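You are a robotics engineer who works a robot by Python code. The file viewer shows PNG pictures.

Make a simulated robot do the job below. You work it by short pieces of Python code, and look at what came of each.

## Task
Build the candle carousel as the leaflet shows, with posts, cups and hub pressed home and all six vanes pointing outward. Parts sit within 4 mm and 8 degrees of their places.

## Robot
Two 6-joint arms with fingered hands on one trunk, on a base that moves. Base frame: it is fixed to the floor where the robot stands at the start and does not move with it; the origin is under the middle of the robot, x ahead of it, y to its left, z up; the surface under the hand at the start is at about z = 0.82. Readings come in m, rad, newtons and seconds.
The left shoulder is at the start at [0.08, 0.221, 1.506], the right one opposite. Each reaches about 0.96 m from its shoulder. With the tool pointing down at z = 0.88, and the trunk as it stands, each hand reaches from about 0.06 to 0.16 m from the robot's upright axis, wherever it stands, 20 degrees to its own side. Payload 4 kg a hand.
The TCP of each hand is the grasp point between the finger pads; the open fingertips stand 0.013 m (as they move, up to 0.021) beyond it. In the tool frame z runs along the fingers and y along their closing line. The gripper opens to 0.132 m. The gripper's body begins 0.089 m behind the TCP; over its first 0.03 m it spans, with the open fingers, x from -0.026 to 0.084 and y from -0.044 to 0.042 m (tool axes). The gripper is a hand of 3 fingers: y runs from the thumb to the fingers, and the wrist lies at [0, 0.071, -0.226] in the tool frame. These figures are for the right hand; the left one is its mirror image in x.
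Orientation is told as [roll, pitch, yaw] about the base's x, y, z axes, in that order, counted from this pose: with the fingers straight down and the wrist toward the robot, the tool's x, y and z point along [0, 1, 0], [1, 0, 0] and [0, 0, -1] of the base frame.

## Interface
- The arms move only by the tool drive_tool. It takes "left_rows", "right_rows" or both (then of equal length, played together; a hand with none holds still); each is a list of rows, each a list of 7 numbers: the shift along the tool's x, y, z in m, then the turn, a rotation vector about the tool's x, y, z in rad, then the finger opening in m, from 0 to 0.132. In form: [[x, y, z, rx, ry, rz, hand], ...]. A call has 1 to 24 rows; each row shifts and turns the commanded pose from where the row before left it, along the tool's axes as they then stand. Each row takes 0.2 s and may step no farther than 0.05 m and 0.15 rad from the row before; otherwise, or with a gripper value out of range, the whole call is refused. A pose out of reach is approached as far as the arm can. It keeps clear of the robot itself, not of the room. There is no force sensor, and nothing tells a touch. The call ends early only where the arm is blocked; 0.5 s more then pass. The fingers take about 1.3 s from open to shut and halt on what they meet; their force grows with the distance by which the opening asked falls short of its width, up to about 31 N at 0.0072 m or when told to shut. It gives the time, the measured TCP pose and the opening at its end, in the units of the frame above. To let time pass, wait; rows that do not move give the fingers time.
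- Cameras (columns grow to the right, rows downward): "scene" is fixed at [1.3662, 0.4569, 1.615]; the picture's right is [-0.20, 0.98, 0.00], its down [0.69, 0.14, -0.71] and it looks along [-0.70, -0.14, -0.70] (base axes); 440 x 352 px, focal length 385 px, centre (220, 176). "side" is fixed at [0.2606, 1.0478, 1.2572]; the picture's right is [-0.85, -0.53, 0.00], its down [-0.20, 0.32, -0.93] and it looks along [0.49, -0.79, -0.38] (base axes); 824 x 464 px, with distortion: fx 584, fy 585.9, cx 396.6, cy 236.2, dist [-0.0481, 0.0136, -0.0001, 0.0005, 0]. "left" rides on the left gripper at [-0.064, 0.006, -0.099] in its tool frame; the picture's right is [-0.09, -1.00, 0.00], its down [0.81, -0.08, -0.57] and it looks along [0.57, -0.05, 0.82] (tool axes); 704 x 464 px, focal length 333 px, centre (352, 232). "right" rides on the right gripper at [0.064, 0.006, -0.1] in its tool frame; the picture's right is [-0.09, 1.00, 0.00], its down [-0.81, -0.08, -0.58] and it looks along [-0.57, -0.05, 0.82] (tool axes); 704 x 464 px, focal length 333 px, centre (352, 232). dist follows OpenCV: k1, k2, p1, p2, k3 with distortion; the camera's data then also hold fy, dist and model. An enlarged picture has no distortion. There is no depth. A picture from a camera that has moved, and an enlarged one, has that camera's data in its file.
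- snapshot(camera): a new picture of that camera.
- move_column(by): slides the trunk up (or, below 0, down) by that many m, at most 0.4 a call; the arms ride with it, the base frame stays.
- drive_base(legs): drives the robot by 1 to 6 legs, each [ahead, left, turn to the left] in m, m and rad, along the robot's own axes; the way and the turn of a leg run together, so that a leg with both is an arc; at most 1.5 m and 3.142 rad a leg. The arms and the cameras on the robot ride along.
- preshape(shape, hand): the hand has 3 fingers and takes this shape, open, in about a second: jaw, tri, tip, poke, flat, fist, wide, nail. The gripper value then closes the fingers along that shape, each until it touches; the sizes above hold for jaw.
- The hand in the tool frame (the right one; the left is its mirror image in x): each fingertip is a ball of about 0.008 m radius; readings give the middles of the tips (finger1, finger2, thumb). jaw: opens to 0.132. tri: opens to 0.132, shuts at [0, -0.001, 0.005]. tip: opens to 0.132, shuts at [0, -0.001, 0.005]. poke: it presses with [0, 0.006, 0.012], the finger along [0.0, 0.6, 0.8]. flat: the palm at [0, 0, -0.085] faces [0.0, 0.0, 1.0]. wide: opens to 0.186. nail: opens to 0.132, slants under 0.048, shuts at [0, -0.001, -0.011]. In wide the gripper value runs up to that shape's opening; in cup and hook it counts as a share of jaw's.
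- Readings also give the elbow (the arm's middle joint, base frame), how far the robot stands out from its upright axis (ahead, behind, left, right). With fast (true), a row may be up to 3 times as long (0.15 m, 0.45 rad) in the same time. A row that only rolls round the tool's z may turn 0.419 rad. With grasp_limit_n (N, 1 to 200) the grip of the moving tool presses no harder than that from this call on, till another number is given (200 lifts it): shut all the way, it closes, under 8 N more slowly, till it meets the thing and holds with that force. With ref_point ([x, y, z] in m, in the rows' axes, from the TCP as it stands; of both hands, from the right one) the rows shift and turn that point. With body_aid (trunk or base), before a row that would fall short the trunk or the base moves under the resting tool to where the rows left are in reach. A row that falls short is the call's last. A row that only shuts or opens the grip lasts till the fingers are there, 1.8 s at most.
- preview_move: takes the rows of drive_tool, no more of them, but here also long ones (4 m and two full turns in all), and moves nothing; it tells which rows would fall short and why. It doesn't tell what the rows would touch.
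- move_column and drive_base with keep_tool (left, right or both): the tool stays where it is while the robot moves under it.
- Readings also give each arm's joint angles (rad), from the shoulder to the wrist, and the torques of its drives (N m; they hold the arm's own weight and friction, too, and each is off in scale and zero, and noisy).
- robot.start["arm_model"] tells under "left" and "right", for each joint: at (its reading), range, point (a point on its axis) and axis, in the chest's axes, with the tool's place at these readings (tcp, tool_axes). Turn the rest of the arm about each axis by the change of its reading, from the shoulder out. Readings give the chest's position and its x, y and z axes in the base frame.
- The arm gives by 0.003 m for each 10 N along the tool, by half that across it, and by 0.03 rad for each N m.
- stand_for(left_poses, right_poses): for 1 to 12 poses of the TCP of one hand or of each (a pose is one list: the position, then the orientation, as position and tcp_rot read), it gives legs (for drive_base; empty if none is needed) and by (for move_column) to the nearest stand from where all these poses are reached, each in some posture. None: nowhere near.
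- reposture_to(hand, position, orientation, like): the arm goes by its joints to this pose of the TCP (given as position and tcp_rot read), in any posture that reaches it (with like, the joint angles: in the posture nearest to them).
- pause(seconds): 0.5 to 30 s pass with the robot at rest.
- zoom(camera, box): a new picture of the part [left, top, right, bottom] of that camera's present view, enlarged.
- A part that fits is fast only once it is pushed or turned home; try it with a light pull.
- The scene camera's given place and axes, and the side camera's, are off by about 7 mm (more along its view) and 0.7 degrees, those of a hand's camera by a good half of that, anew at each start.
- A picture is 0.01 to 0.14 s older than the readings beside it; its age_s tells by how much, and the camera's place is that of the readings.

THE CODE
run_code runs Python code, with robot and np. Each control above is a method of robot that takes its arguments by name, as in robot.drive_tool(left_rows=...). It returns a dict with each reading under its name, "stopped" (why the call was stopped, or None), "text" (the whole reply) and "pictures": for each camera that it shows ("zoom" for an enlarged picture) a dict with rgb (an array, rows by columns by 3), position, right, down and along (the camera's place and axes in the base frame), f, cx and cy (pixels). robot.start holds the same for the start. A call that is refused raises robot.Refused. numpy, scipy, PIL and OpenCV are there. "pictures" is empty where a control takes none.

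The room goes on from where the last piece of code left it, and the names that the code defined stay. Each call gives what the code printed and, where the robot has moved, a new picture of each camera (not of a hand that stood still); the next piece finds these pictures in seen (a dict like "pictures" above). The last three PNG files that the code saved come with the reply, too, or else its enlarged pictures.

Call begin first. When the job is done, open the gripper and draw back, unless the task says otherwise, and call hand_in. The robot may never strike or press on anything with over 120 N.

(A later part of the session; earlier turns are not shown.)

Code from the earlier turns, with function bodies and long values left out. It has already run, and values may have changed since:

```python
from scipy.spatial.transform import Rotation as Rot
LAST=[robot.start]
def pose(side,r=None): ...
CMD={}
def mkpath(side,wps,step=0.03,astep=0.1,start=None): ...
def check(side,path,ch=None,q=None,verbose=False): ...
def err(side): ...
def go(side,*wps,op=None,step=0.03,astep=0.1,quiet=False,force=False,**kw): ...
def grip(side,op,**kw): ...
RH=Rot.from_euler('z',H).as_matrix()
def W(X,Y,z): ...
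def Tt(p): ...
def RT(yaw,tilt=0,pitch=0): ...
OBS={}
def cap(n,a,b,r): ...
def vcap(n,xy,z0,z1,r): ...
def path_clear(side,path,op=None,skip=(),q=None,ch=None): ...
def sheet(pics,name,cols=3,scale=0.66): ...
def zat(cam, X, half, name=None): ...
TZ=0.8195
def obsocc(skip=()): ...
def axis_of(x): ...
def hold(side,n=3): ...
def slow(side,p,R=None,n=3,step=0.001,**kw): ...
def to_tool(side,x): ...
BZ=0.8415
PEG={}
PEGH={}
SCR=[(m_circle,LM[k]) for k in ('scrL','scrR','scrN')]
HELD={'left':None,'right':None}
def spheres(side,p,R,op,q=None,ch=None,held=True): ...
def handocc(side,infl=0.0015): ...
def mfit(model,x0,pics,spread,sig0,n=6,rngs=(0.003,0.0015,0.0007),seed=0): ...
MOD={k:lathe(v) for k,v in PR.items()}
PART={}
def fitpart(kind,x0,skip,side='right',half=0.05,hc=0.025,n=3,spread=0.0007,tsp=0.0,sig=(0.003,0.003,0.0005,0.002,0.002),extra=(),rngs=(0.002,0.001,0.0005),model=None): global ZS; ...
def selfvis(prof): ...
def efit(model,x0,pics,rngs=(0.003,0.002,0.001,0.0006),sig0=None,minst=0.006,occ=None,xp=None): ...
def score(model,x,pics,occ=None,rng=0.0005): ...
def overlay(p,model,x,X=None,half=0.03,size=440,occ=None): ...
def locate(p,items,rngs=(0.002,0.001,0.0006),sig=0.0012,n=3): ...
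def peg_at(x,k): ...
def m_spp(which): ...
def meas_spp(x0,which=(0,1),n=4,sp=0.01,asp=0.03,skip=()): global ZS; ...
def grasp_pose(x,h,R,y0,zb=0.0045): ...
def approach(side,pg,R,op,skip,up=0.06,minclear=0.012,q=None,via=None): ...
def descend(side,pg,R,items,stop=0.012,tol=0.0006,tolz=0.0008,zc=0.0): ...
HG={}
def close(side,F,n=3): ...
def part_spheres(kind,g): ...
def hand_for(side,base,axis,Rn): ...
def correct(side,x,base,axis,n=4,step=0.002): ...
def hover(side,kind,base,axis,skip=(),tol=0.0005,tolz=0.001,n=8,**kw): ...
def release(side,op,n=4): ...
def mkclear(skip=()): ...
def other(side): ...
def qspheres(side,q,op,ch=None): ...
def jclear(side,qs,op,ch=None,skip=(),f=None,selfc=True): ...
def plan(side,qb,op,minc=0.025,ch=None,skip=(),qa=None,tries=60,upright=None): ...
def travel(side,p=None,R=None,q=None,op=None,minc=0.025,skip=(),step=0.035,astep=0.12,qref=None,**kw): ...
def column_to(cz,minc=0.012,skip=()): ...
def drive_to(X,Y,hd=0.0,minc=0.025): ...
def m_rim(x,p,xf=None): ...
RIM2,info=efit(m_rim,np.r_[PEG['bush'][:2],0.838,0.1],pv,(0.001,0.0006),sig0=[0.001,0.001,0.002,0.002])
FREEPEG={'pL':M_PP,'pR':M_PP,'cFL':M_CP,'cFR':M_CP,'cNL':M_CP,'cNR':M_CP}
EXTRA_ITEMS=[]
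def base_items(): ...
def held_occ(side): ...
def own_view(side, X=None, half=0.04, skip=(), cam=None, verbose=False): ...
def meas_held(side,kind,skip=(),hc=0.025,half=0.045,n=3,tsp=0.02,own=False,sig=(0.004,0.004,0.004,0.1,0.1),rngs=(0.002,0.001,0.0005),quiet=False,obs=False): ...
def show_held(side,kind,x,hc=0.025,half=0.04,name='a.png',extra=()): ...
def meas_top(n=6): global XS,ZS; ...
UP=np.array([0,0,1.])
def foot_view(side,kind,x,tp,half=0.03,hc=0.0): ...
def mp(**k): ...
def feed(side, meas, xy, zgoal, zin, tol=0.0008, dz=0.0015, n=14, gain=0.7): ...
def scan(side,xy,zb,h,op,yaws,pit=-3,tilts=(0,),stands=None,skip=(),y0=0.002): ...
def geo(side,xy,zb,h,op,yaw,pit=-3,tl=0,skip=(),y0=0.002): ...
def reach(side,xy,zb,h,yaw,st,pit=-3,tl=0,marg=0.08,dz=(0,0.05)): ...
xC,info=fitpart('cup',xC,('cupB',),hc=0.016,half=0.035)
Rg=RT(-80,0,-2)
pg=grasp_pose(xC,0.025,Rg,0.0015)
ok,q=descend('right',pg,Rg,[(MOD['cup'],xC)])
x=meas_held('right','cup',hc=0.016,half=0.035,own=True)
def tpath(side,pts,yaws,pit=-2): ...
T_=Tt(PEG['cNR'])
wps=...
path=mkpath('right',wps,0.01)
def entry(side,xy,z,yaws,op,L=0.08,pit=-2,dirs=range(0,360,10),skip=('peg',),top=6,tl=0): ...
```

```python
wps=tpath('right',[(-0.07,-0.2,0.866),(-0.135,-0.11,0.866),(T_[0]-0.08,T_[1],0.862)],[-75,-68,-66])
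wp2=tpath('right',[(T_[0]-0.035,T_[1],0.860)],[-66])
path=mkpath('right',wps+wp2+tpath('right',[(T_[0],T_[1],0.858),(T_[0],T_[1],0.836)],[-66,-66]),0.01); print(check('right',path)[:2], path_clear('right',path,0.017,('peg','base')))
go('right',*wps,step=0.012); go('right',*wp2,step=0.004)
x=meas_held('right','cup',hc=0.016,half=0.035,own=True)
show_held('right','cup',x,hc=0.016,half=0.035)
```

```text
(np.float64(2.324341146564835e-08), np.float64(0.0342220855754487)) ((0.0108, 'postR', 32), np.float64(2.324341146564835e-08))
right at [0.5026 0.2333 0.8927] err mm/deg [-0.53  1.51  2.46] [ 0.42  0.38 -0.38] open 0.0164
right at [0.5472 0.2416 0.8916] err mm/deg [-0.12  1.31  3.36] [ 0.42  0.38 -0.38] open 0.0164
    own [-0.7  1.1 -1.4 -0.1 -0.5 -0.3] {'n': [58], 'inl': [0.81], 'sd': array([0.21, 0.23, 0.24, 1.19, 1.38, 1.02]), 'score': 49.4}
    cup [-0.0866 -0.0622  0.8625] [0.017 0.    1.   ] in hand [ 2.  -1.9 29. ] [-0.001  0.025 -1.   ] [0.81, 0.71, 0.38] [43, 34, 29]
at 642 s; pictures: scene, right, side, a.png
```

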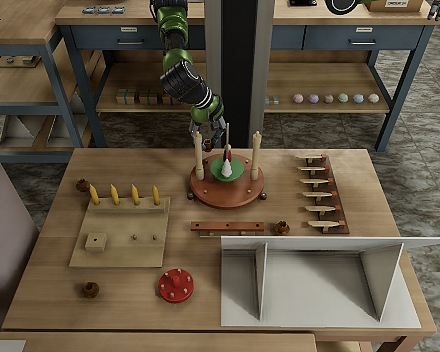

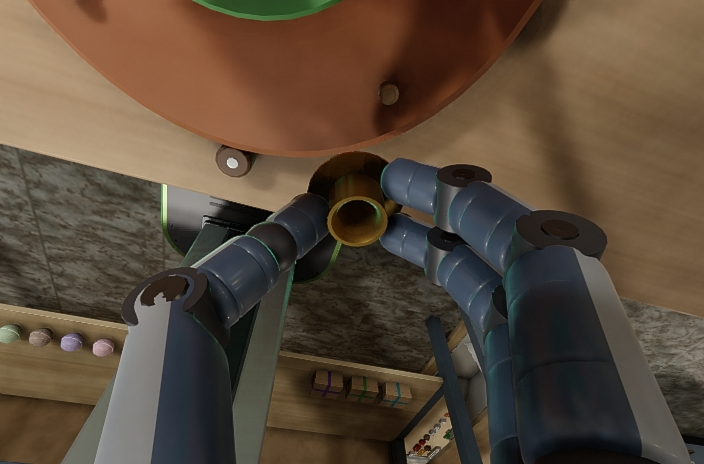

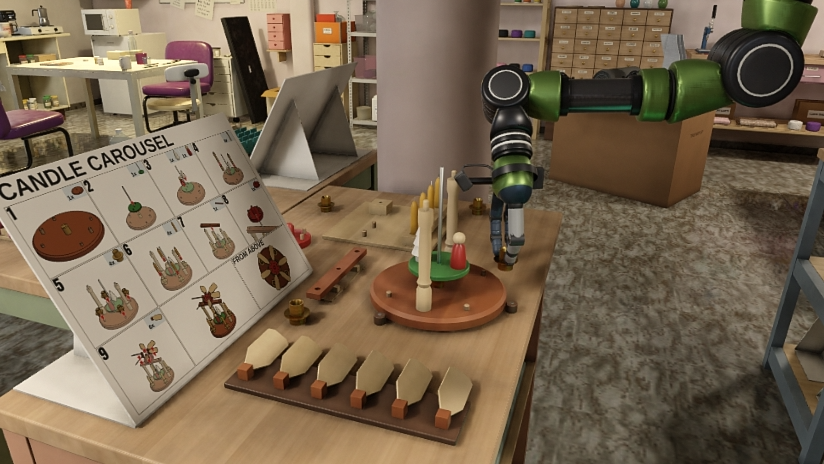

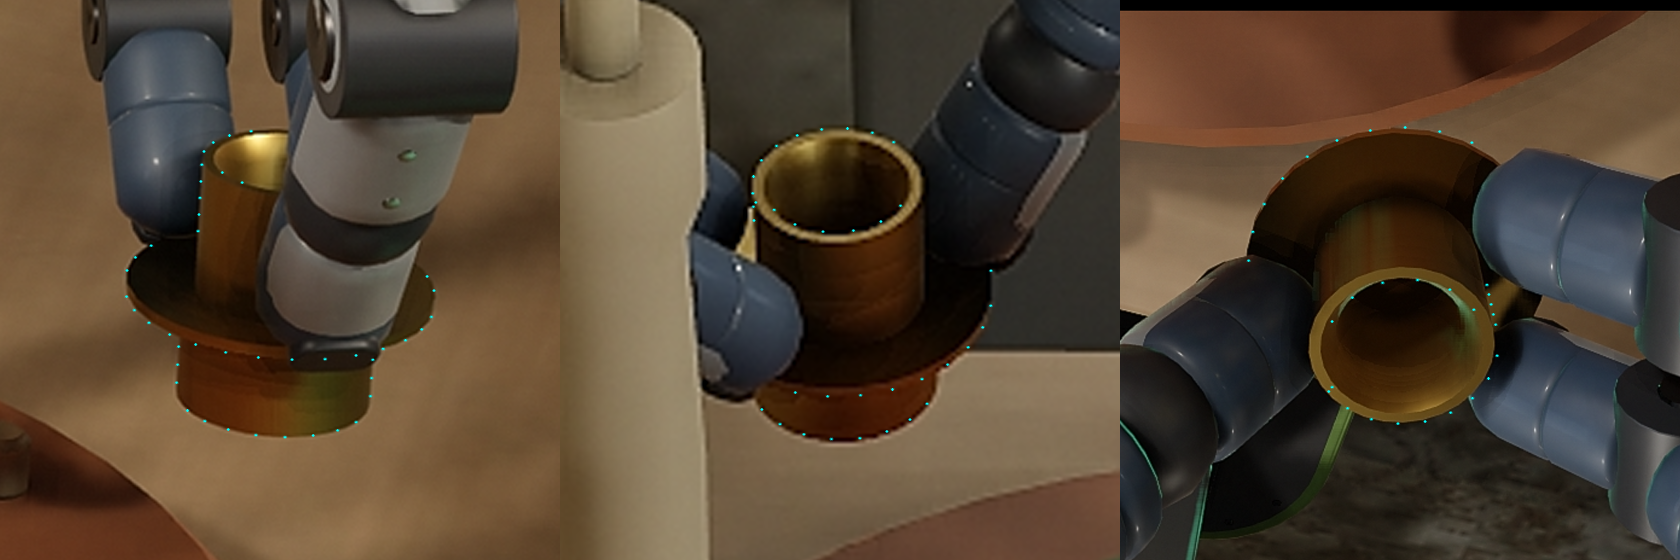

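```python
def mc(side='right',own=True,**k):
    x=meas_held(side,'cup',hc=0.016,half=0.035,own=own,quiet=True,tsp=0.01,**k)
    print('  cup',Tt(x[:3]),(RH.T@axis_of(x)).round(3),'hand',(HG[side][0]*1000).round(1),'err',err(side)[0].round(1),LAST[0][side+'_opening']); return x
tp=np.r_[PEG['cNR'][:2],0.855]
slow('right',CMD['right'][0]+tp-x[:3],step=0.002)
x=mc(); print(Tt(tp))
show_held('right','cup',x,hc=0.012,half=0.035)
```

```text
cup [-0.0527 -0.0653  0.8547] [ 0.014 -0.007  1.   ] hand [ 1.5 -0.7 28.7] err [-0.8  2.1  2.8] 0.0164
[-0.0522 -0.0648  0.855 ]
at 646 s; pictures: scene, right, side, a.png
```

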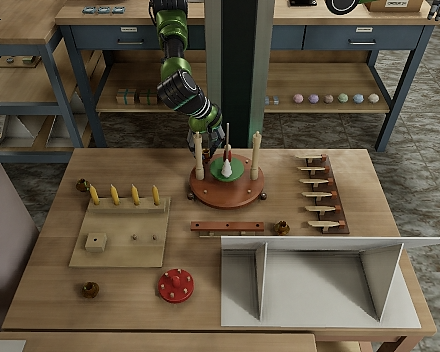

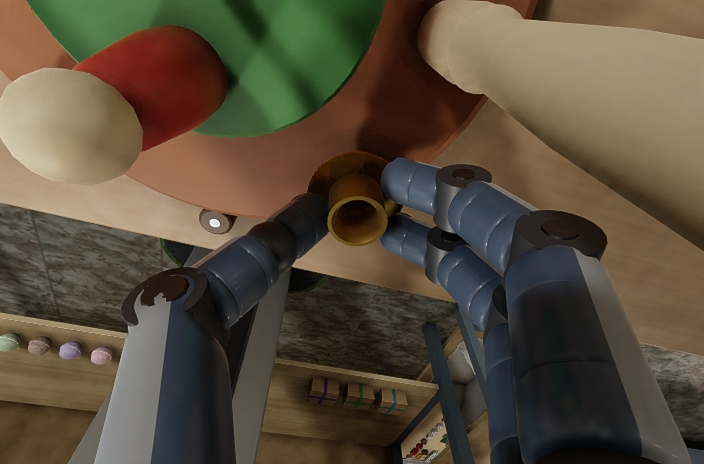

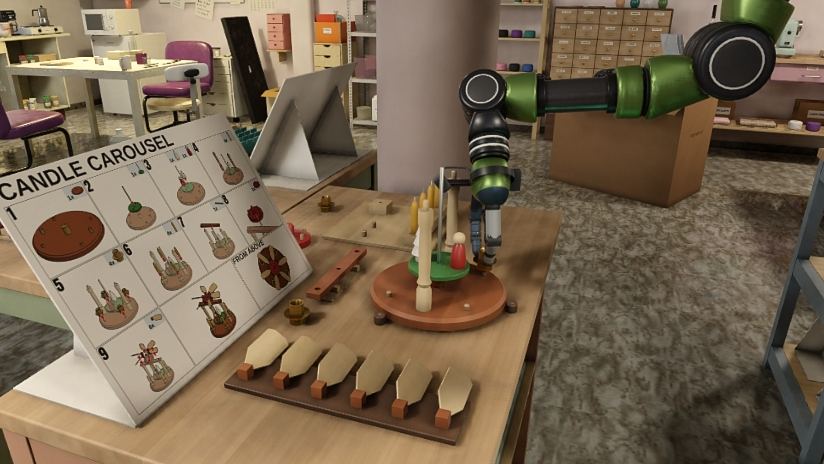

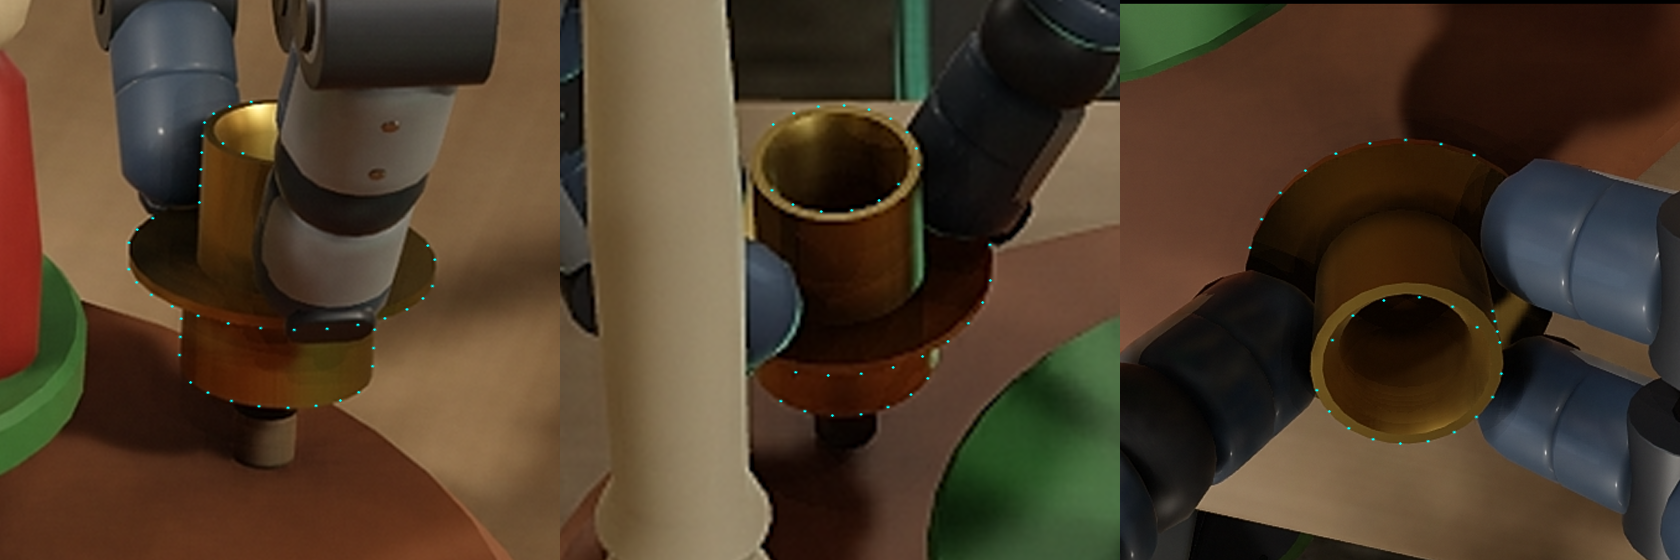

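```python
print({k:(Tt(v[:3]).round(4),v[3:]) for k,v in PEGH.items()}, RIM2, FREEPEG.keys(), len(SCR), EXTRA_ITEMS)
def refit_base(show=False):
    occ=np.r_[handocc('right'),handocc('left'),obsocc(('peg','bush')),held_occ('left'),held_occ('right')]
    res={}
    for n,m in FREEPEG.items():
        if n=='bush': continue
        zs=[zat('side',PEGH[n][:3]+[0,0,0.004],0.02),zat('scene',PEGH[n][:3]+[0,0,0.004],0.02)]
        out=[]
        for z_ in zs:
            z_['occ']=occ
        try:
            x,info=mfit(m,PEGH[n],zs,np.array([0.0005,0.0005,0,0,0]),(0.002,0.002,0.0001,0.001,0.001),n=3,rngs=(0.002,0.001,0.0005))
            print(n,(RH.T@(x[:3]-PEGH[n][:3])*1000).round(2),info['inl'],info['n']); res[n]=(x,zs)
        except Exception as e: print(n,'fail',e)
    return res
res=refit_base()
sheet([overlay(z_,FREEPEG[n],PEGH[n],PEGH[n][:3]+[0,0,0.004],0.012,300) for n in res for z_ in res[n][1]],'a.png',cols=4,scale=1)
```

```text
{'bush': (array([ 0.0064, -0.0049,  0.8412]), array([], dtype=float64)), 'pL': (array([0.0052, 0.0712, 0.8435]), array([], dtype=float64)), 'pR': (array([ 0.0078, -0.0808,  0.8429]), array([], dtype=float64)), 'cFL': (array([0.0648, 0.0558, 0.843 ]), array([], dtype=float64)), 'cFR': (array([ 0.067 , -0.0631,  0.8432]), array([], dtype=float64)), 'cNL': (array([-0.0539,  0.0541,  0.8426]), array([], dtype=float64)), 'cNR': (array([-0.0518, -0.0647,  0.8426]), array([], dtype=float64))} [0.6282 0.3177 0.8425 0.1008] dict_keys(['cFL', 'cFR', 'cNL', 'cNR']) 3 []
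cFL fail 'NoneType' object is not subscriptable
cFR fail 'NoneType' object is not subscriptable
cNL fail 'NoneType' object is not subscriptable
cNR fail 'NoneType' object is not subscriptable
Traceback (most recent call last):
  File "code122", line 17, in <module>
    sheet([overlay(z_,FREEPEG[n],PEGH[n],PEGH[n][:3]+[0,0,0.004],0.012,300) for n in res for z_ in res[n][1]],'a.png',cols=4,scale=1)
    ~~~~~^^^^^^^^^^^^^^^^^^^^^^^^^^^^^^^^^^^^^^^^^^^^^^^^^^^^^^^^^^^^^^^^^^^^^^^^^^^^^^^^^^^^^^^^^^^^^^^^^^^^^^^^^^^^^^^^^^^^^^^^^^^^
  File "code14", line 30, in sheet
    h=max(i.shape[0] for i in ims);w=max(i.shape[1] for i in ims); rows=(len(ims)+cols-1)//cols
ValueError: max() iterable argument is empty
at 646 s; pictures: 1055_zoom.png, 1056_zoom.png, 1057_zoom.png
```

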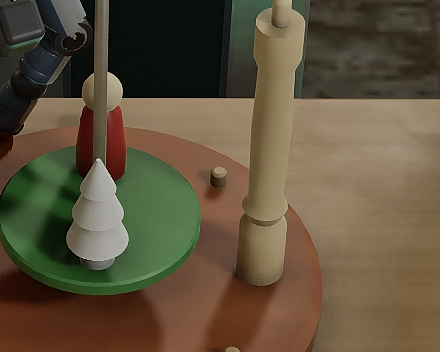

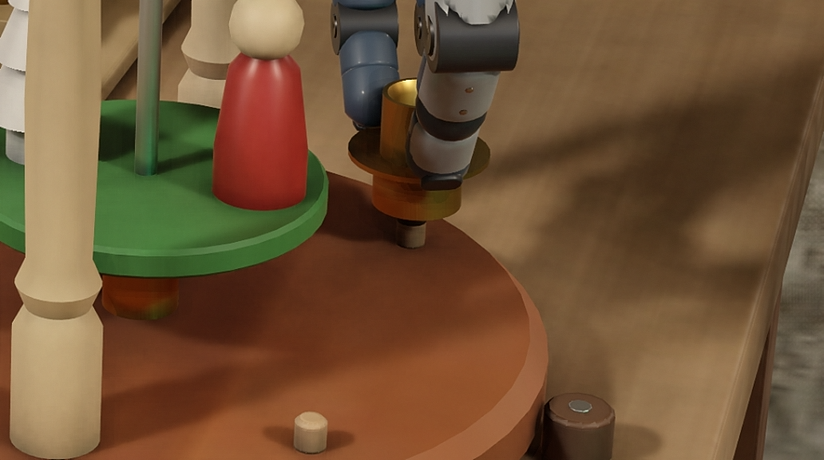

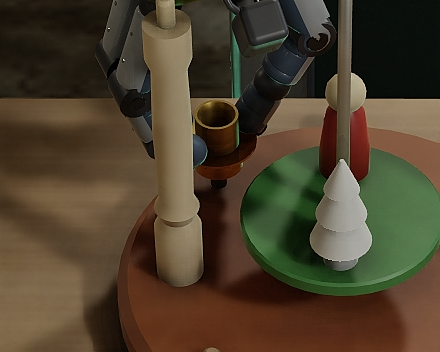

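```python
def refit_base():
    occ=np.r_[handocc('right'),handocc('left'),obsocc(('peg','bush')),held_occ('left'),held_occ('right')]
    res={}
    for n,m in FREEPEG.items():
        zs=[zat('side',PEG[n][:3]+[0,0,0.004],0.02),zat('scene',PEG[n][:3]+[0,0,0.004],0.02)]
        for z_ in zs: z_['occ']=occ
        try:
            x,info=mfit(m,PEG[n],zs,np.array([0.0005,0.0005,0]),(0.002,0.002,0.0001),n=3,rngs=(0.002,0.001,0.0005))
            print(n,(RH.T@(x[:3]-PEG[n][:3])*1000).round(2),info['inl'],info['n'])
        except Exception as e: print(n,'fail',e)
        res[n]=(None,zs)
    return res
res=refit_base()
sheet([overlay(z_,FREEPEG[n],PEG[n],PEG[n][:3]+[0,0,0.004],0.012,300) for n in res for z_ in res[n][1]],'a.png',cols=4,scale=1)
```

```text
cFL [-0.25  0.04 -0.01] [0.83, 0.94] [18, 18]
cFR [ 0.37  0.26 -0.  ] [0.94] [18]
cNL [-0.3  -0.6   0.01] [1.0, 0.89] [18, 18]
cNR [ 0.46 -0.62  0.03] [0.72, 0.93] [18, 14]
at 646 s; pictures: a.png
```

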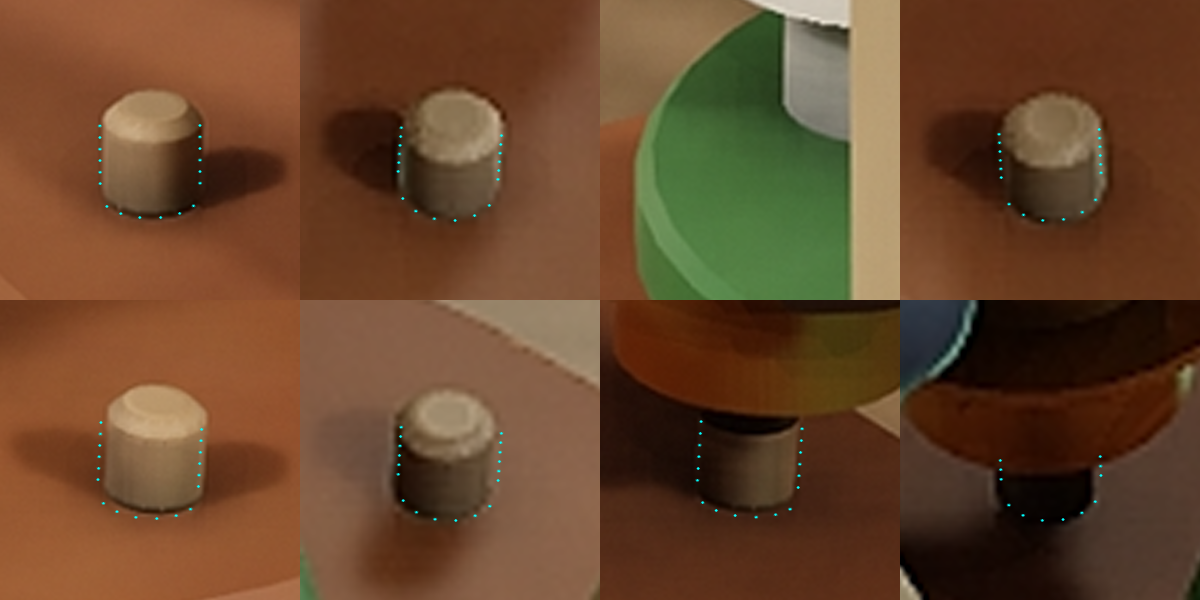

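```python
def move_base(dx,dy,dth):
    global RIM2
    c=PEG['bush'][:3].copy(); Rz=Rot.from_euler('z',dth).as_matrix(); d=RH@np.array([dx,dy,0])
    for D_ in (PEG,PEGH):
        for k in D_: D_[k]=np.r_[c+Rz@(D_[k][:3]-c)+d,D_[k][3:]]
    RIM2=np.r_[RIM2[:3]+d,RIM2[3:]]
    for k in FREEPEG: 
        if 'peg'+k in OBS: vcap('peg'+k,PEG[k],BZ,BZ+0.008,0.004)
move_base(0.00007,-0.00023,0.0058)
print({k:Tt(v[:3]).round(4) for k,v in PEG.items()})
FREEPEG.pop('cNR'); OBS.pop('pegcNR')
ok,x=feed('right',mc,PEG['cNR'],0.851,0.8475,tol=0.0007)
print(ok); show_held('right','cup',x,hc=0.012,half=0.035)
```

```text
{'bush': array([ 0.0063, -0.0047,  0.8414]), 'pL': array([0.0047, 0.0715, 0.8423]), 'pR': array([ 0.0081, -0.0807,  0.8422]), 'cFL': array([0.0646, 0.0562, 0.8424]), 'cFR': array([ 0.0672, -0.0628,  0.8422]), 'cNL': array([-0.0544,  0.0535,  0.8421]), 'cNR': array([-0.0517, -0.0654,  0.8422])}
  cup [-0.0527 -0.0654  0.8547] [ 0.013 -0.009  1.   ] hand [ 1.5 -0.6 28.8] err [-0.8  2.1  2.8] 0.0164
  cup [-0.0519 -0.0654  0.855 ] [ 0.013 -0.008  1.   ] hand [ 2.7 -0.2 28.6] err [-1.9  1.6  2.9] 0.0164
  cup [-0.0523 -0.0649  0.853 ] [ 0.077 -0.001  0.997] hand [-0.4 -0.2 28.7] err [0.1 3.8 2.5] 0.0164
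  cup [-0.0519 -0.0659  0.8532] [ 0.014 -0.012  1.   ] hand [ 1.8 -0.7 28.5] err [-1.2  1.5  2.5] 0.0164
  cup [-0.0512 -0.0661  0.8527] [ 0.014 -0.012  1.   ] hand [ 1.5 -0.3 29.2] err [-0.5  1.5  4.2] 0.0164
  cup [-0.0517 -0.0654  0.8516] [ 0.014 -0.009  1.   ] hand [ 1.7 -0.6 28.6] err [-0.7  1.2  2.5] 0.0164
  cup [-0.051  -0.0652  0.8506] [ 0.016 -0.017  1.   ] hand [ 1.8 -0.6 29.5] err [-0.1  1.6  3.9] 0.0164
  cup [-0.0521 -0.0659  0.8506] [ 0.013 -0.01   1.   ] hand [ 1.7 -1.2 29.1] err [-0.2  0.4  3.5] 0.0164
  cup [-0.0522 -0.0653  0.8491] [ 0.014 -0.011  1.   ] hand [ 0.2 -0.5 29.4] err [0.3 2.1 3.8] 0.0164
  cup [-0.052  -0.0652  0.8489] [ 0.004 -0.012  1.   ] hand [ 0.4 -0.5 29.2] err [-0.   2.1  4.9] 0.0168
  cup [-0.0519 -0.0653  0.8453] [ 0.016 -0.001  1.   ] hand [ 2.3 -0.  28.2] err [-1.9  1.5  1.8] 0.0164
True
at 655 s; pictures: scene, right, side, a.png
```

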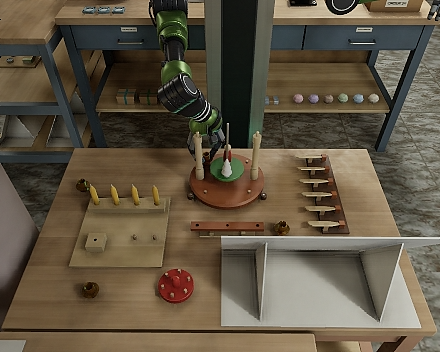

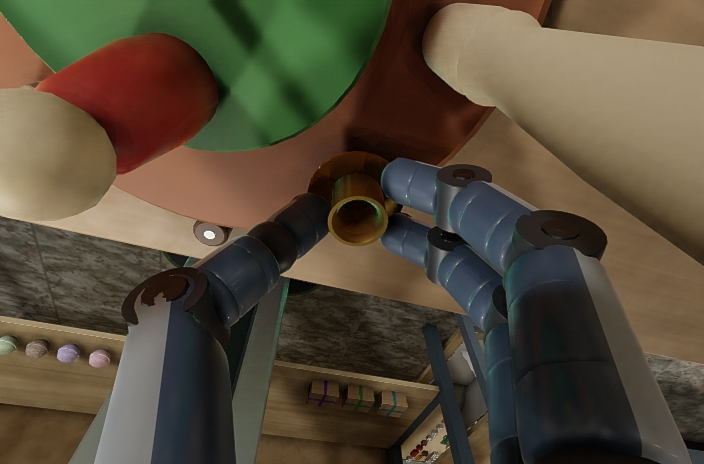

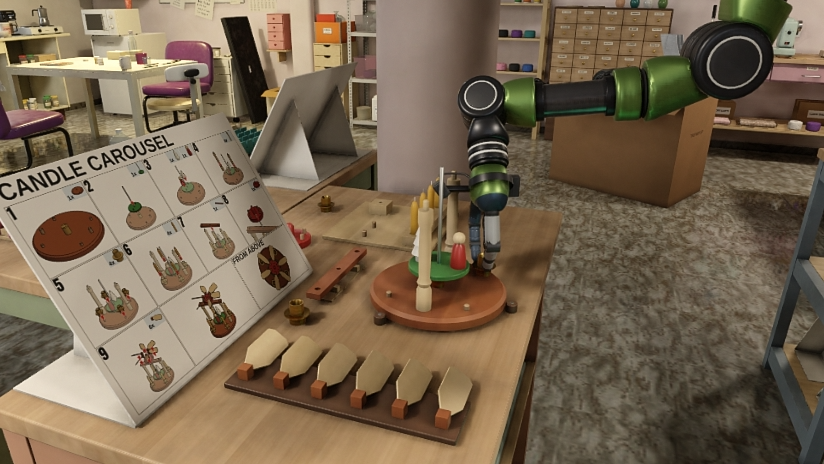

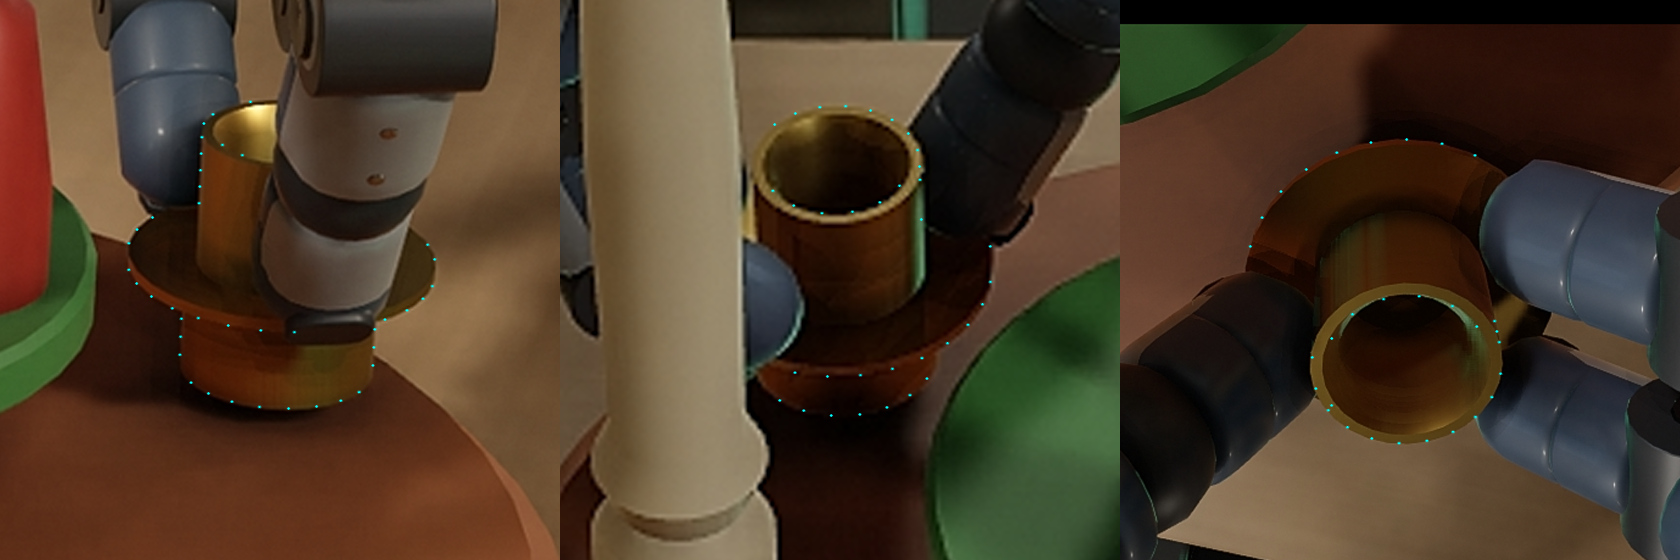

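```python
def press(side,meas,ez=8.0,n=8,dz=0.002):
    for k in range(n):
        slow(side,CMD[side][0]-[0,0,dz],step=0.001); x=meas()
        if err(side)[0][2]>ez: break
    hold(side,2); return meas()
def pulltest(side,F=2.0,dz=0.005):
    e=err(side)[0][2]/1000
    slow(side,CMD[side][0]+[0,0,max(e-0.0022,0)],step=0.001); close(side,F)
    z0=pose(side)[0][2]
    slow(side,CMD[side][0]+[0,0,dz],step=0.001); hold(side,2)
    print('hand rose',round((pose(side)[0][2]-z0)*1000,1),'err',err(side)[0].round(1),LAST[0][side+'_opening'])
close('right',16)
x=press('right',mc)
show_held('right','cup',x,hc=0.012,half=0.035,name='b.png')
pulltest('right',dz=0.0055)
x,info=fitpart('cup',x,(),hc=0.016,half=0.035,tsp=0.01,sig=(0.004,0.004,0.004,0.1,0.1)); print(Tt(x[:3]),x[3:],info['inl'])
show_held('right','cup',x,hc=0.012,half=0.035)
```

```text
closed 0.016 [[0.0118, 0.0173, 0.0049], [-0.0117, 0.015, 0.0057], [0.0, -0.0186, 0.0031]]
  cup [-0.0517 -0.0654  0.8435] [ 0.024 -0.008  1.   ] hand [ 1.1 -0.7 29.8] err [-0.3  1.6  3.6] 0.016
  cup [-0.0517 -0.0657  0.8422] [ 0.015 -0.009  1.   ] hand [ 1.2 -1.  30.1] err [-0.1  0.9  4.6] 0.016
  cup [-0.0517 -0.066   0.8421] [ 0.007 -0.005  1.   ] hand [ 1.1 -0.7 30.1] err [-0.2  0.9  6.5] 0.016
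  cup [-0.0517 -0.066   0.8421] [ 0.006 -0.006  1.   ] hand [ 1.1 -0.8 30. ] err [-0.2  0.9  8.4] 0.0166
  cup [-0.0517 -0.066   0.8421] [ 0.008 -0.004  1.   ] hand [ 1.2 -0.8 30. ] err [-0.2  0.9  8.4] 0.0166
closed 0.0161 [[0.0118, 0.0173, 0.0049], [-0.0117, 0.016, 0.0058], [0.0, -0.0186, 0.0031]]
hand rose 5.6 err [-0.4  1.1  2.5] 0.0168
[-0.0518 -0.0654  0.8424] [ 0.0082 -0.0028] [0.84, 0.83]
at 666 s; pictures: scene, right, side, b.png, a.png
```

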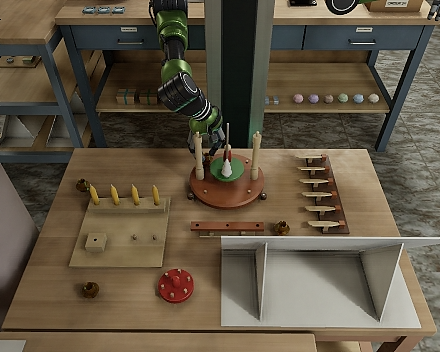

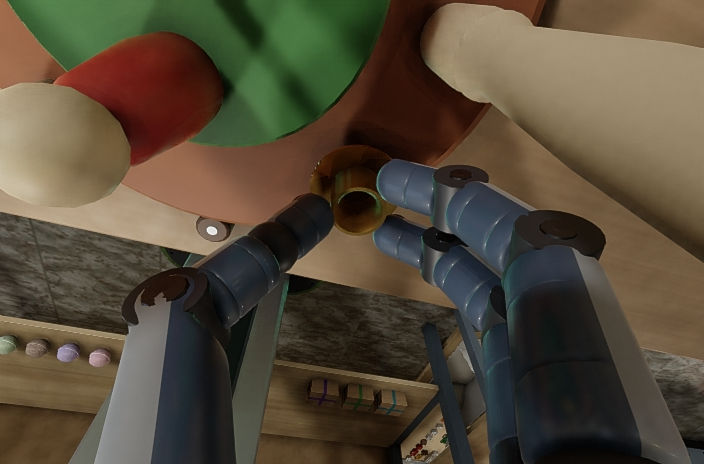

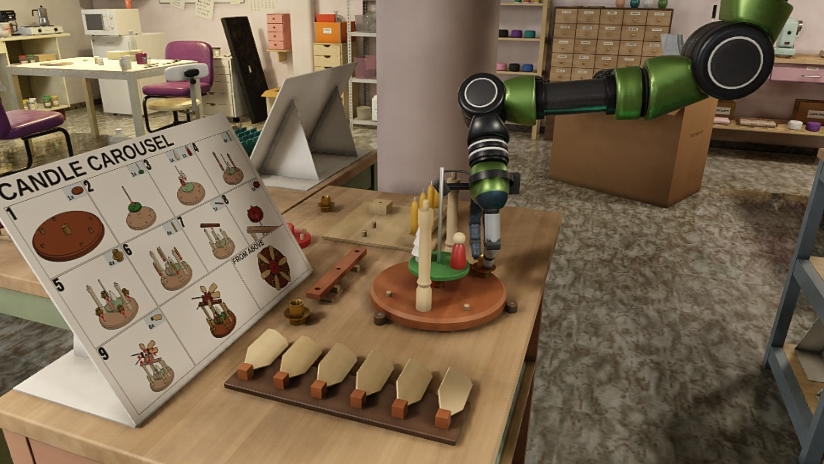

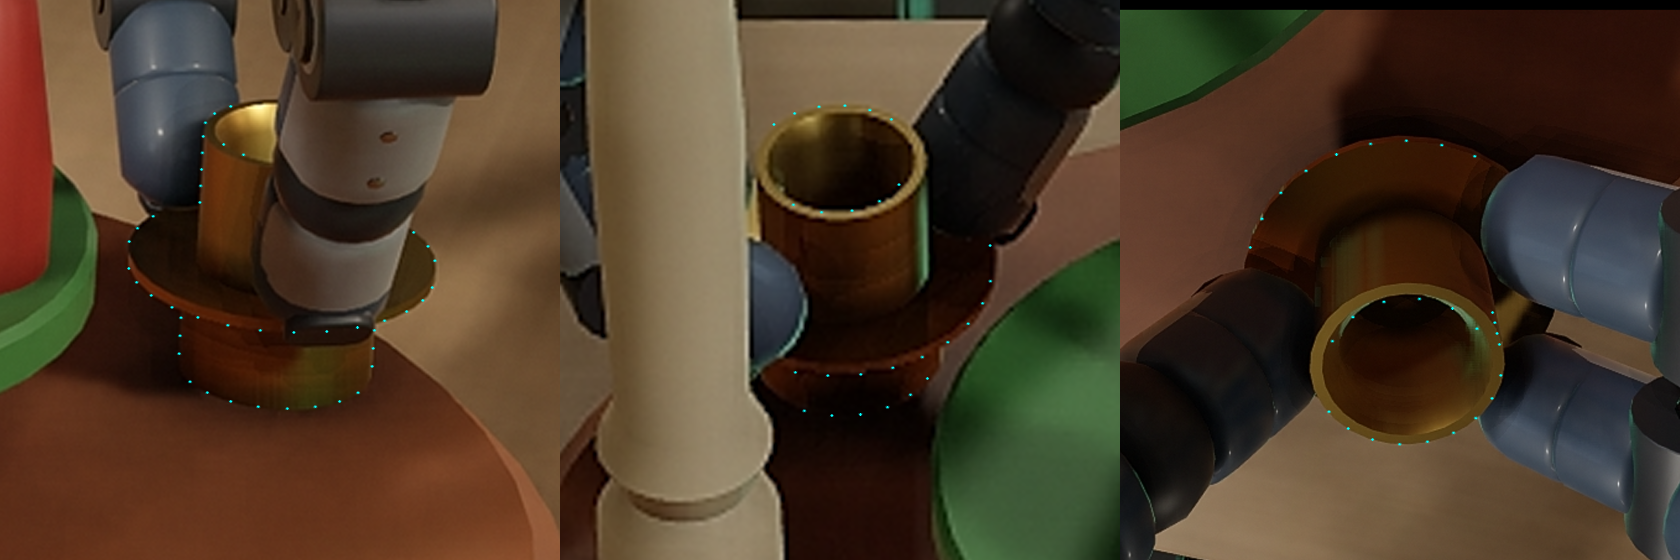

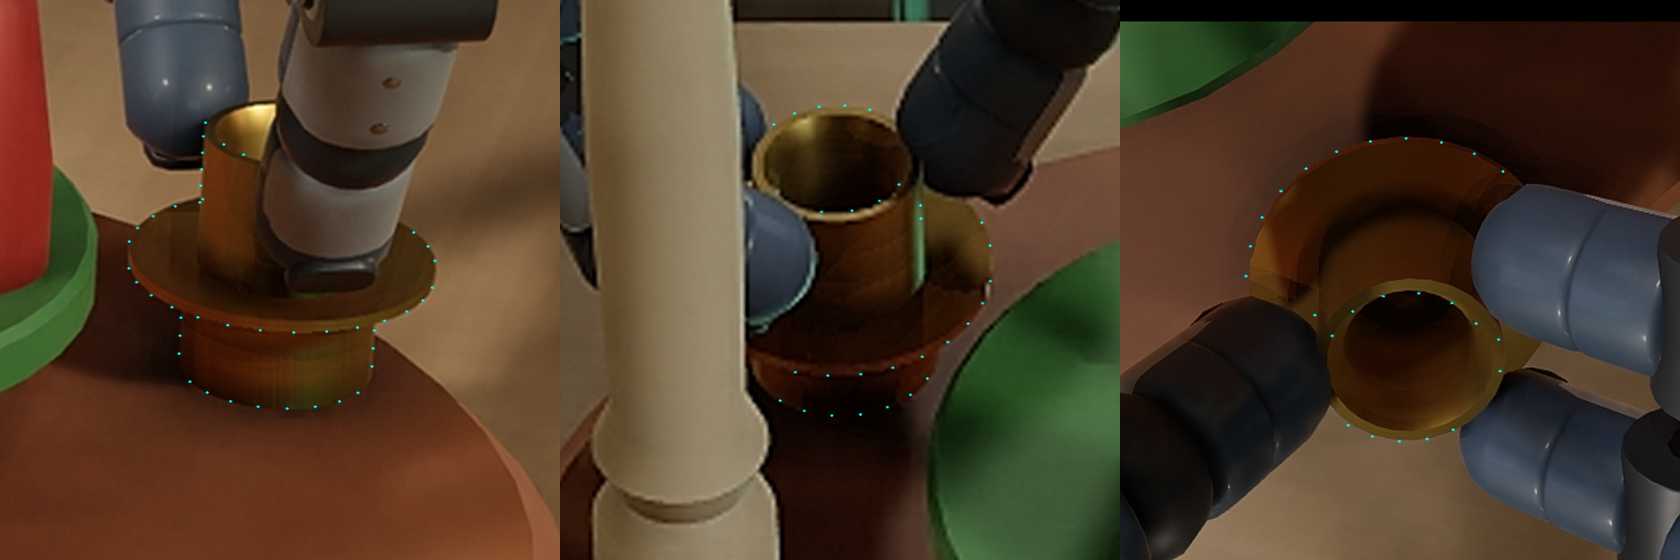

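```python
XCUP={'cNR':x.copy()}
def add_cup(n):
    vcap('cup'+n,PEG[n],BZ,BZ+0.032,0.0105)
    for k in range(6):
        a,b=[PEG[n][:3]*[1,1,0]+[0.0145*np.cos(t),0.0145*np.sin(t),BZ+0.0135] for t in (k*np.pi/3,(k+1)*np.pi/3)]
        cap(f'cup{n}_d{k}',a,b,0.0045)
release('right',0.026); grip('right',0.026,grasp_limit_n=200,quiet=True)
slow('right',CMD['right'][0]+[0,0,0.018],step=0.003); add_cup('cNR')
p,R=CMD['right']; wps=[(p+RH@np.array([-0.08,0,0.005]),R)]
print(path_clear('right',mkpath('right',wps,0.005),0.026))
go('right',*wps,step=0.004)
Rg=RT(-92,0,-2); xC=PART['cupC'].copy(); pg=grasp_pose(xC,0.025,Rg,0.0)
for cz in (1.45,1.5,1.55): print(cz,reach('right',xC,TZ,0.025,-92,(-0.527,0.031,cz),dz=(0,0.07)),reach('right',PEG['cFR'],BZ,0.025,-106,(-0.527,0.031,cz),dz=(0,0.05)))
```

```text
((0.0082, 'cupcNR', 3), np.float64(3.3857273087340554e-09))
right at [0.5048 0.2304 0.9011] err mm/deg [0.85 0.42 2.7 ] [ 0.18  0.42 -0.33] open 0.0271
1.45 None [-0.1444  0.3511  0.      1.2916  0.5925 -1.3834  1.9601]
1.5 [ 0.5111  0.607   0.      0.6622  0.5624 -1.5993  1.0161] [-0.1444  0.3689  0.      1.1186  0.6152 -1.2556  1.8692]
1.55 None [-0.1444  0.4204  0.      0.8876  0.6589 -1.1111  1.7539]
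at 673 s; pictures: scene, right, side
```

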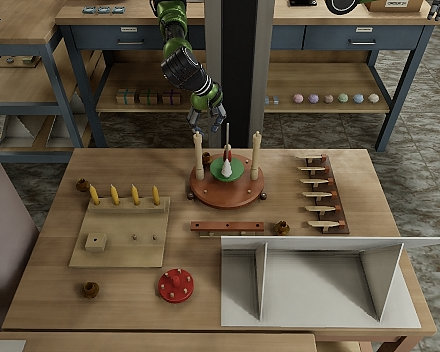

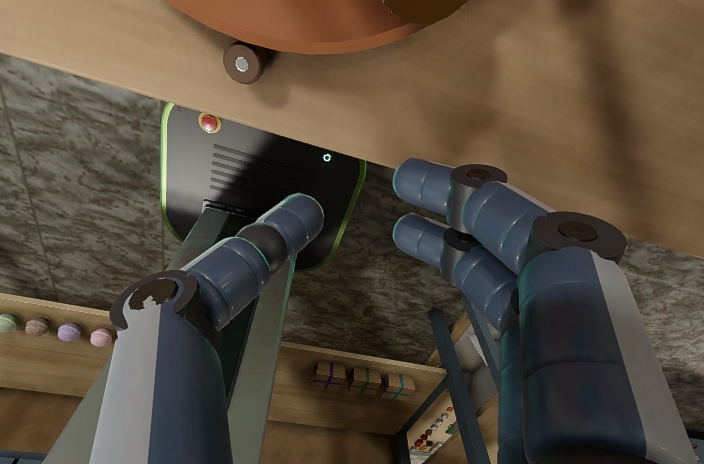

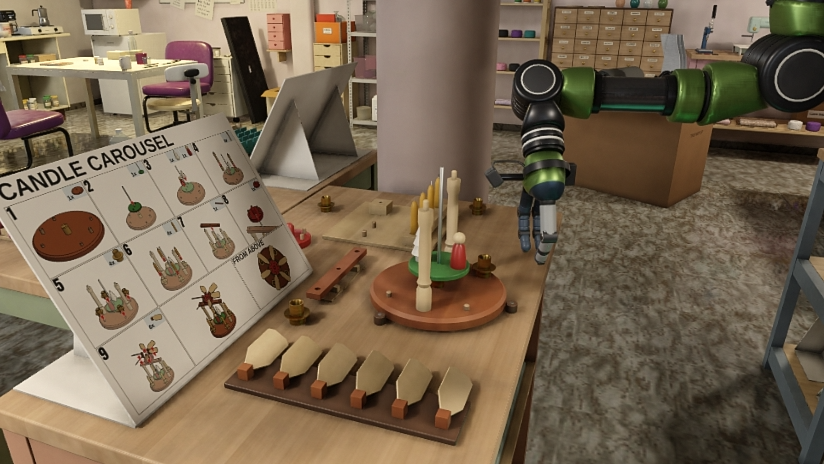

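```python
go('right',(W(-0.13,-0.2,0.93),RT(-92,0,-2)),step=0.02,op=0.036)
column_to(1.50)
xC,info=fitpart('cup',xC,('cupC',),hc=0.016,half=0.035); print(Tt(xC[:3]),info['inl'])
pg=grasp_pose(xC,0.025,Rg,0.0)
wps=[(W(-0.03,-0.36,0.91),Rg),(pg+[0,0,0.05],Rg)]
path=mkpath('right',wps+[(pg,Rg)],0.01); print(check('right',path)[:2],path_clear('right',path,0.036,('cupC','table')))
go('right',*wps,step=0.025)
ok,q=descend('right',pg,Rg,[(MOD['cup'],xC)]); print(ok)
if ok:
    HG['right']=to_tool('right',xC); close('right',5); close('right',10)
    x=meas_held('right','cup',skip=('cupC',),hc=0.016,half=0.035)
    show_held('right','cup',x,hc=0.016,half=0.035)
```

```text
right at [0.5293 0.0996 0.934 ] err mm/deg [-1.81 -0.45  4.  ] [ 0.38  0.12 -0.19] open 0.0367
column clear (0.0570844607544103, 'table')
chest [0.0923, 0.2502, 1.5007] [-0.754, 0.086]
[ 0.0396 -0.4079  0.8195] [0.82, 0.94]
(np.float64(9.955661127819553e-09), np.float64(0.0814383980252773)) ((0.0504, 'w4', 33), np.float64(9.955661127819553e-09))
right at [ 0.7372 -0.0754  0.8957] err mm/deg [ 0.35 -3.52 -3.28] [-0.03  0.17 -0.25] open 0.0367
    vis-read [ 0.8 -0.8  0.6] [0.8] [50]
  above [ 0.38 -0.64 -0.96]
    vis-read [-0.4 -1.7 -0.1] [0.84] [49]
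  servo 0 [ 0.09 -0.29  0.38]
True
closed 0.0117 [[0.0124, 0.0162, 0.0053], [-0.0125, 0.014, 0.0047], [0.0006, -0.0139, 0.0043]]
closed 0.0115 [[0.0124, 0.0162, 0.0053], [-0.0123, 0.0131, 0.0051], [0.0006, -0.0139, 0.0043]]
    cup [ 0.0407 -0.4117  0.8196] [-0.01   0.002  1.   ] in hand [ 0.6  4.3 29.7] [-0.014  0.031 -0.999] [0.9, 0.93] [31, 30]
at 690 s; pictures: scene, right, left, side, a.png
```

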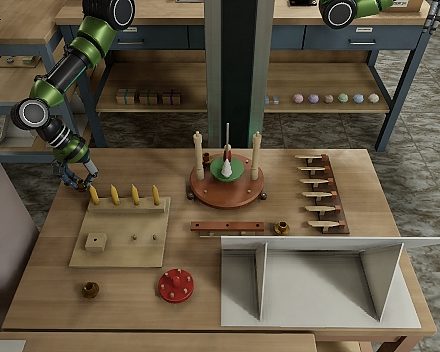

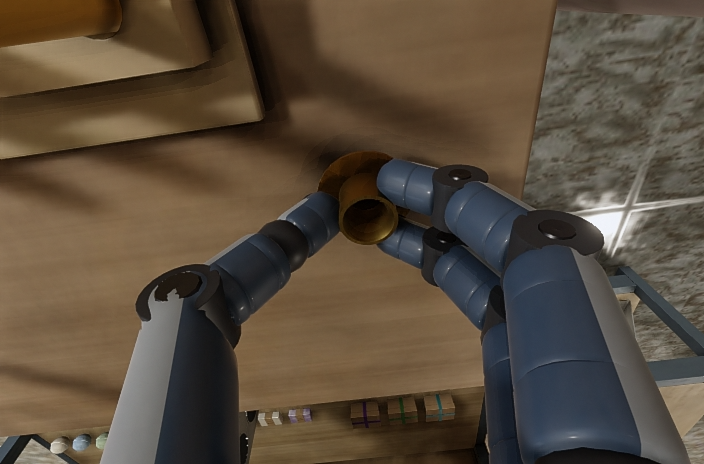

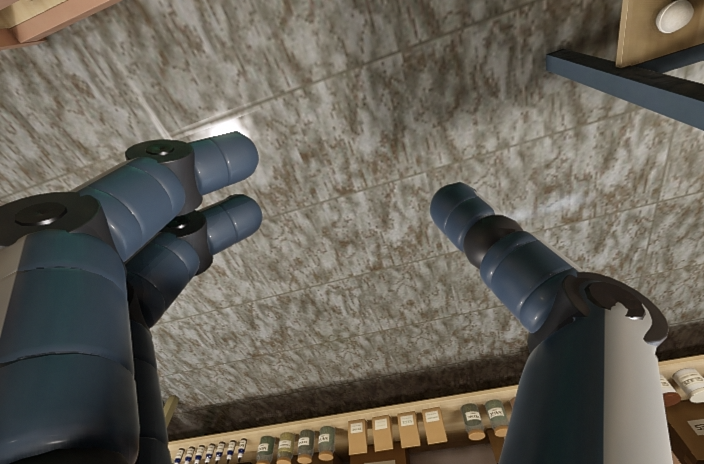

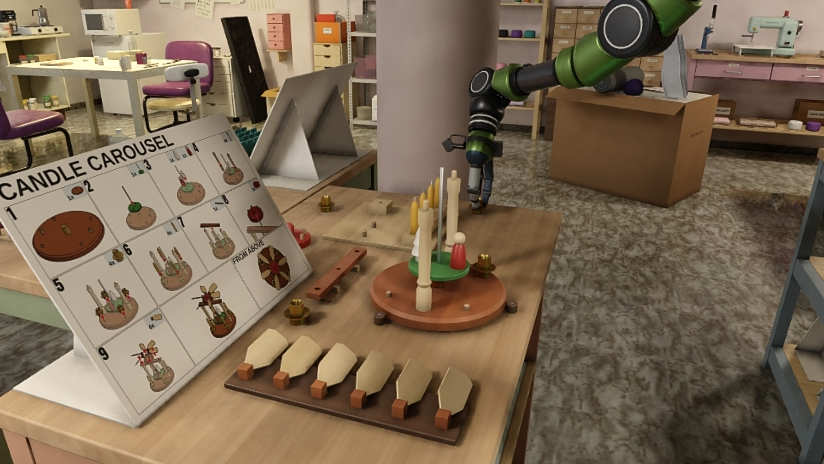

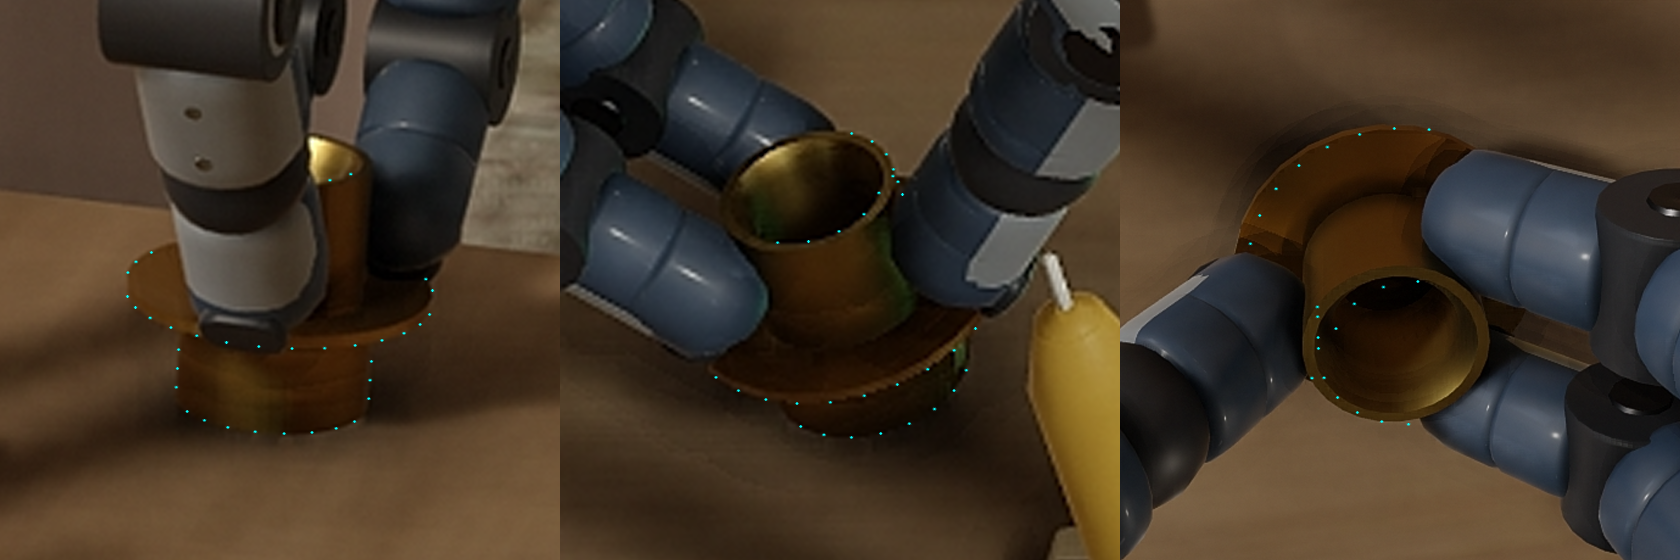

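```python
del OBS['cupC']
slow('right',CMD['right'][0]+[0,0,0.012],step=0.002)
slow('right',CMD['right'][0]+[0,0,0.035],step=0.005)
x=meas_held('right','cup',hc=0.016,half=0.035)
print(LAST[0]['right_opening'],LAST[0]['right_fingertips'])
HELD['right']=part_spheres('cup',HG['right'])
print(entry('right',PEG['cFR'],0.858,range(-116,-98,2),0.012,L=0.06,dirs=range(-90,60,10)))
print([(y,geo('right',PEG['cFR'],BZ,0.024,0.028,y,pit=-2,y0=0.003)) for y in range(-116,-98,2)])
```

```text
cup [ 0.0418 -0.4123  0.867 ] [-0.014  0.007  1.   ] in hand [ 1.4  3.1 29.3] [-0.018  0.027 -0.999] [0.85, 0.91] [33, 34]
0.0115 [[0.0124, 0.0162, 0.0053], [-0.0123, 0.0131, 0.0051], [0.0006, -0.0139, 0.0043]]
[(17.4, np.float64(28.2), -106, 10, 'postR'), (17.4, np.float64(28.2), -106, 0, 'postR'), (17.4, np.float64(28.1), -106, 20, 'postR'), (17.4, np.float64(27.9), -106, -10, 'postR'), (17.4, np.float64(27.8), -106, 30, 'postR'), (17.4, np.float64(27.6), -106, -20, 'postR')]
[(-116, (11, 'postR')), (-114, (12, 'postR')), (-112, (14, 'postR')), (-110, (15, 'postR')), (-108, (16, 'postR')), (-106, (16, 'postR')), (-104, (17, 'postR')), (-102, (16, 'tree')), (-100, (14, 'tree'))]
at 693 s; pictures: scene, right, side, 1183_zoom.png, 1184_zoom.png
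```

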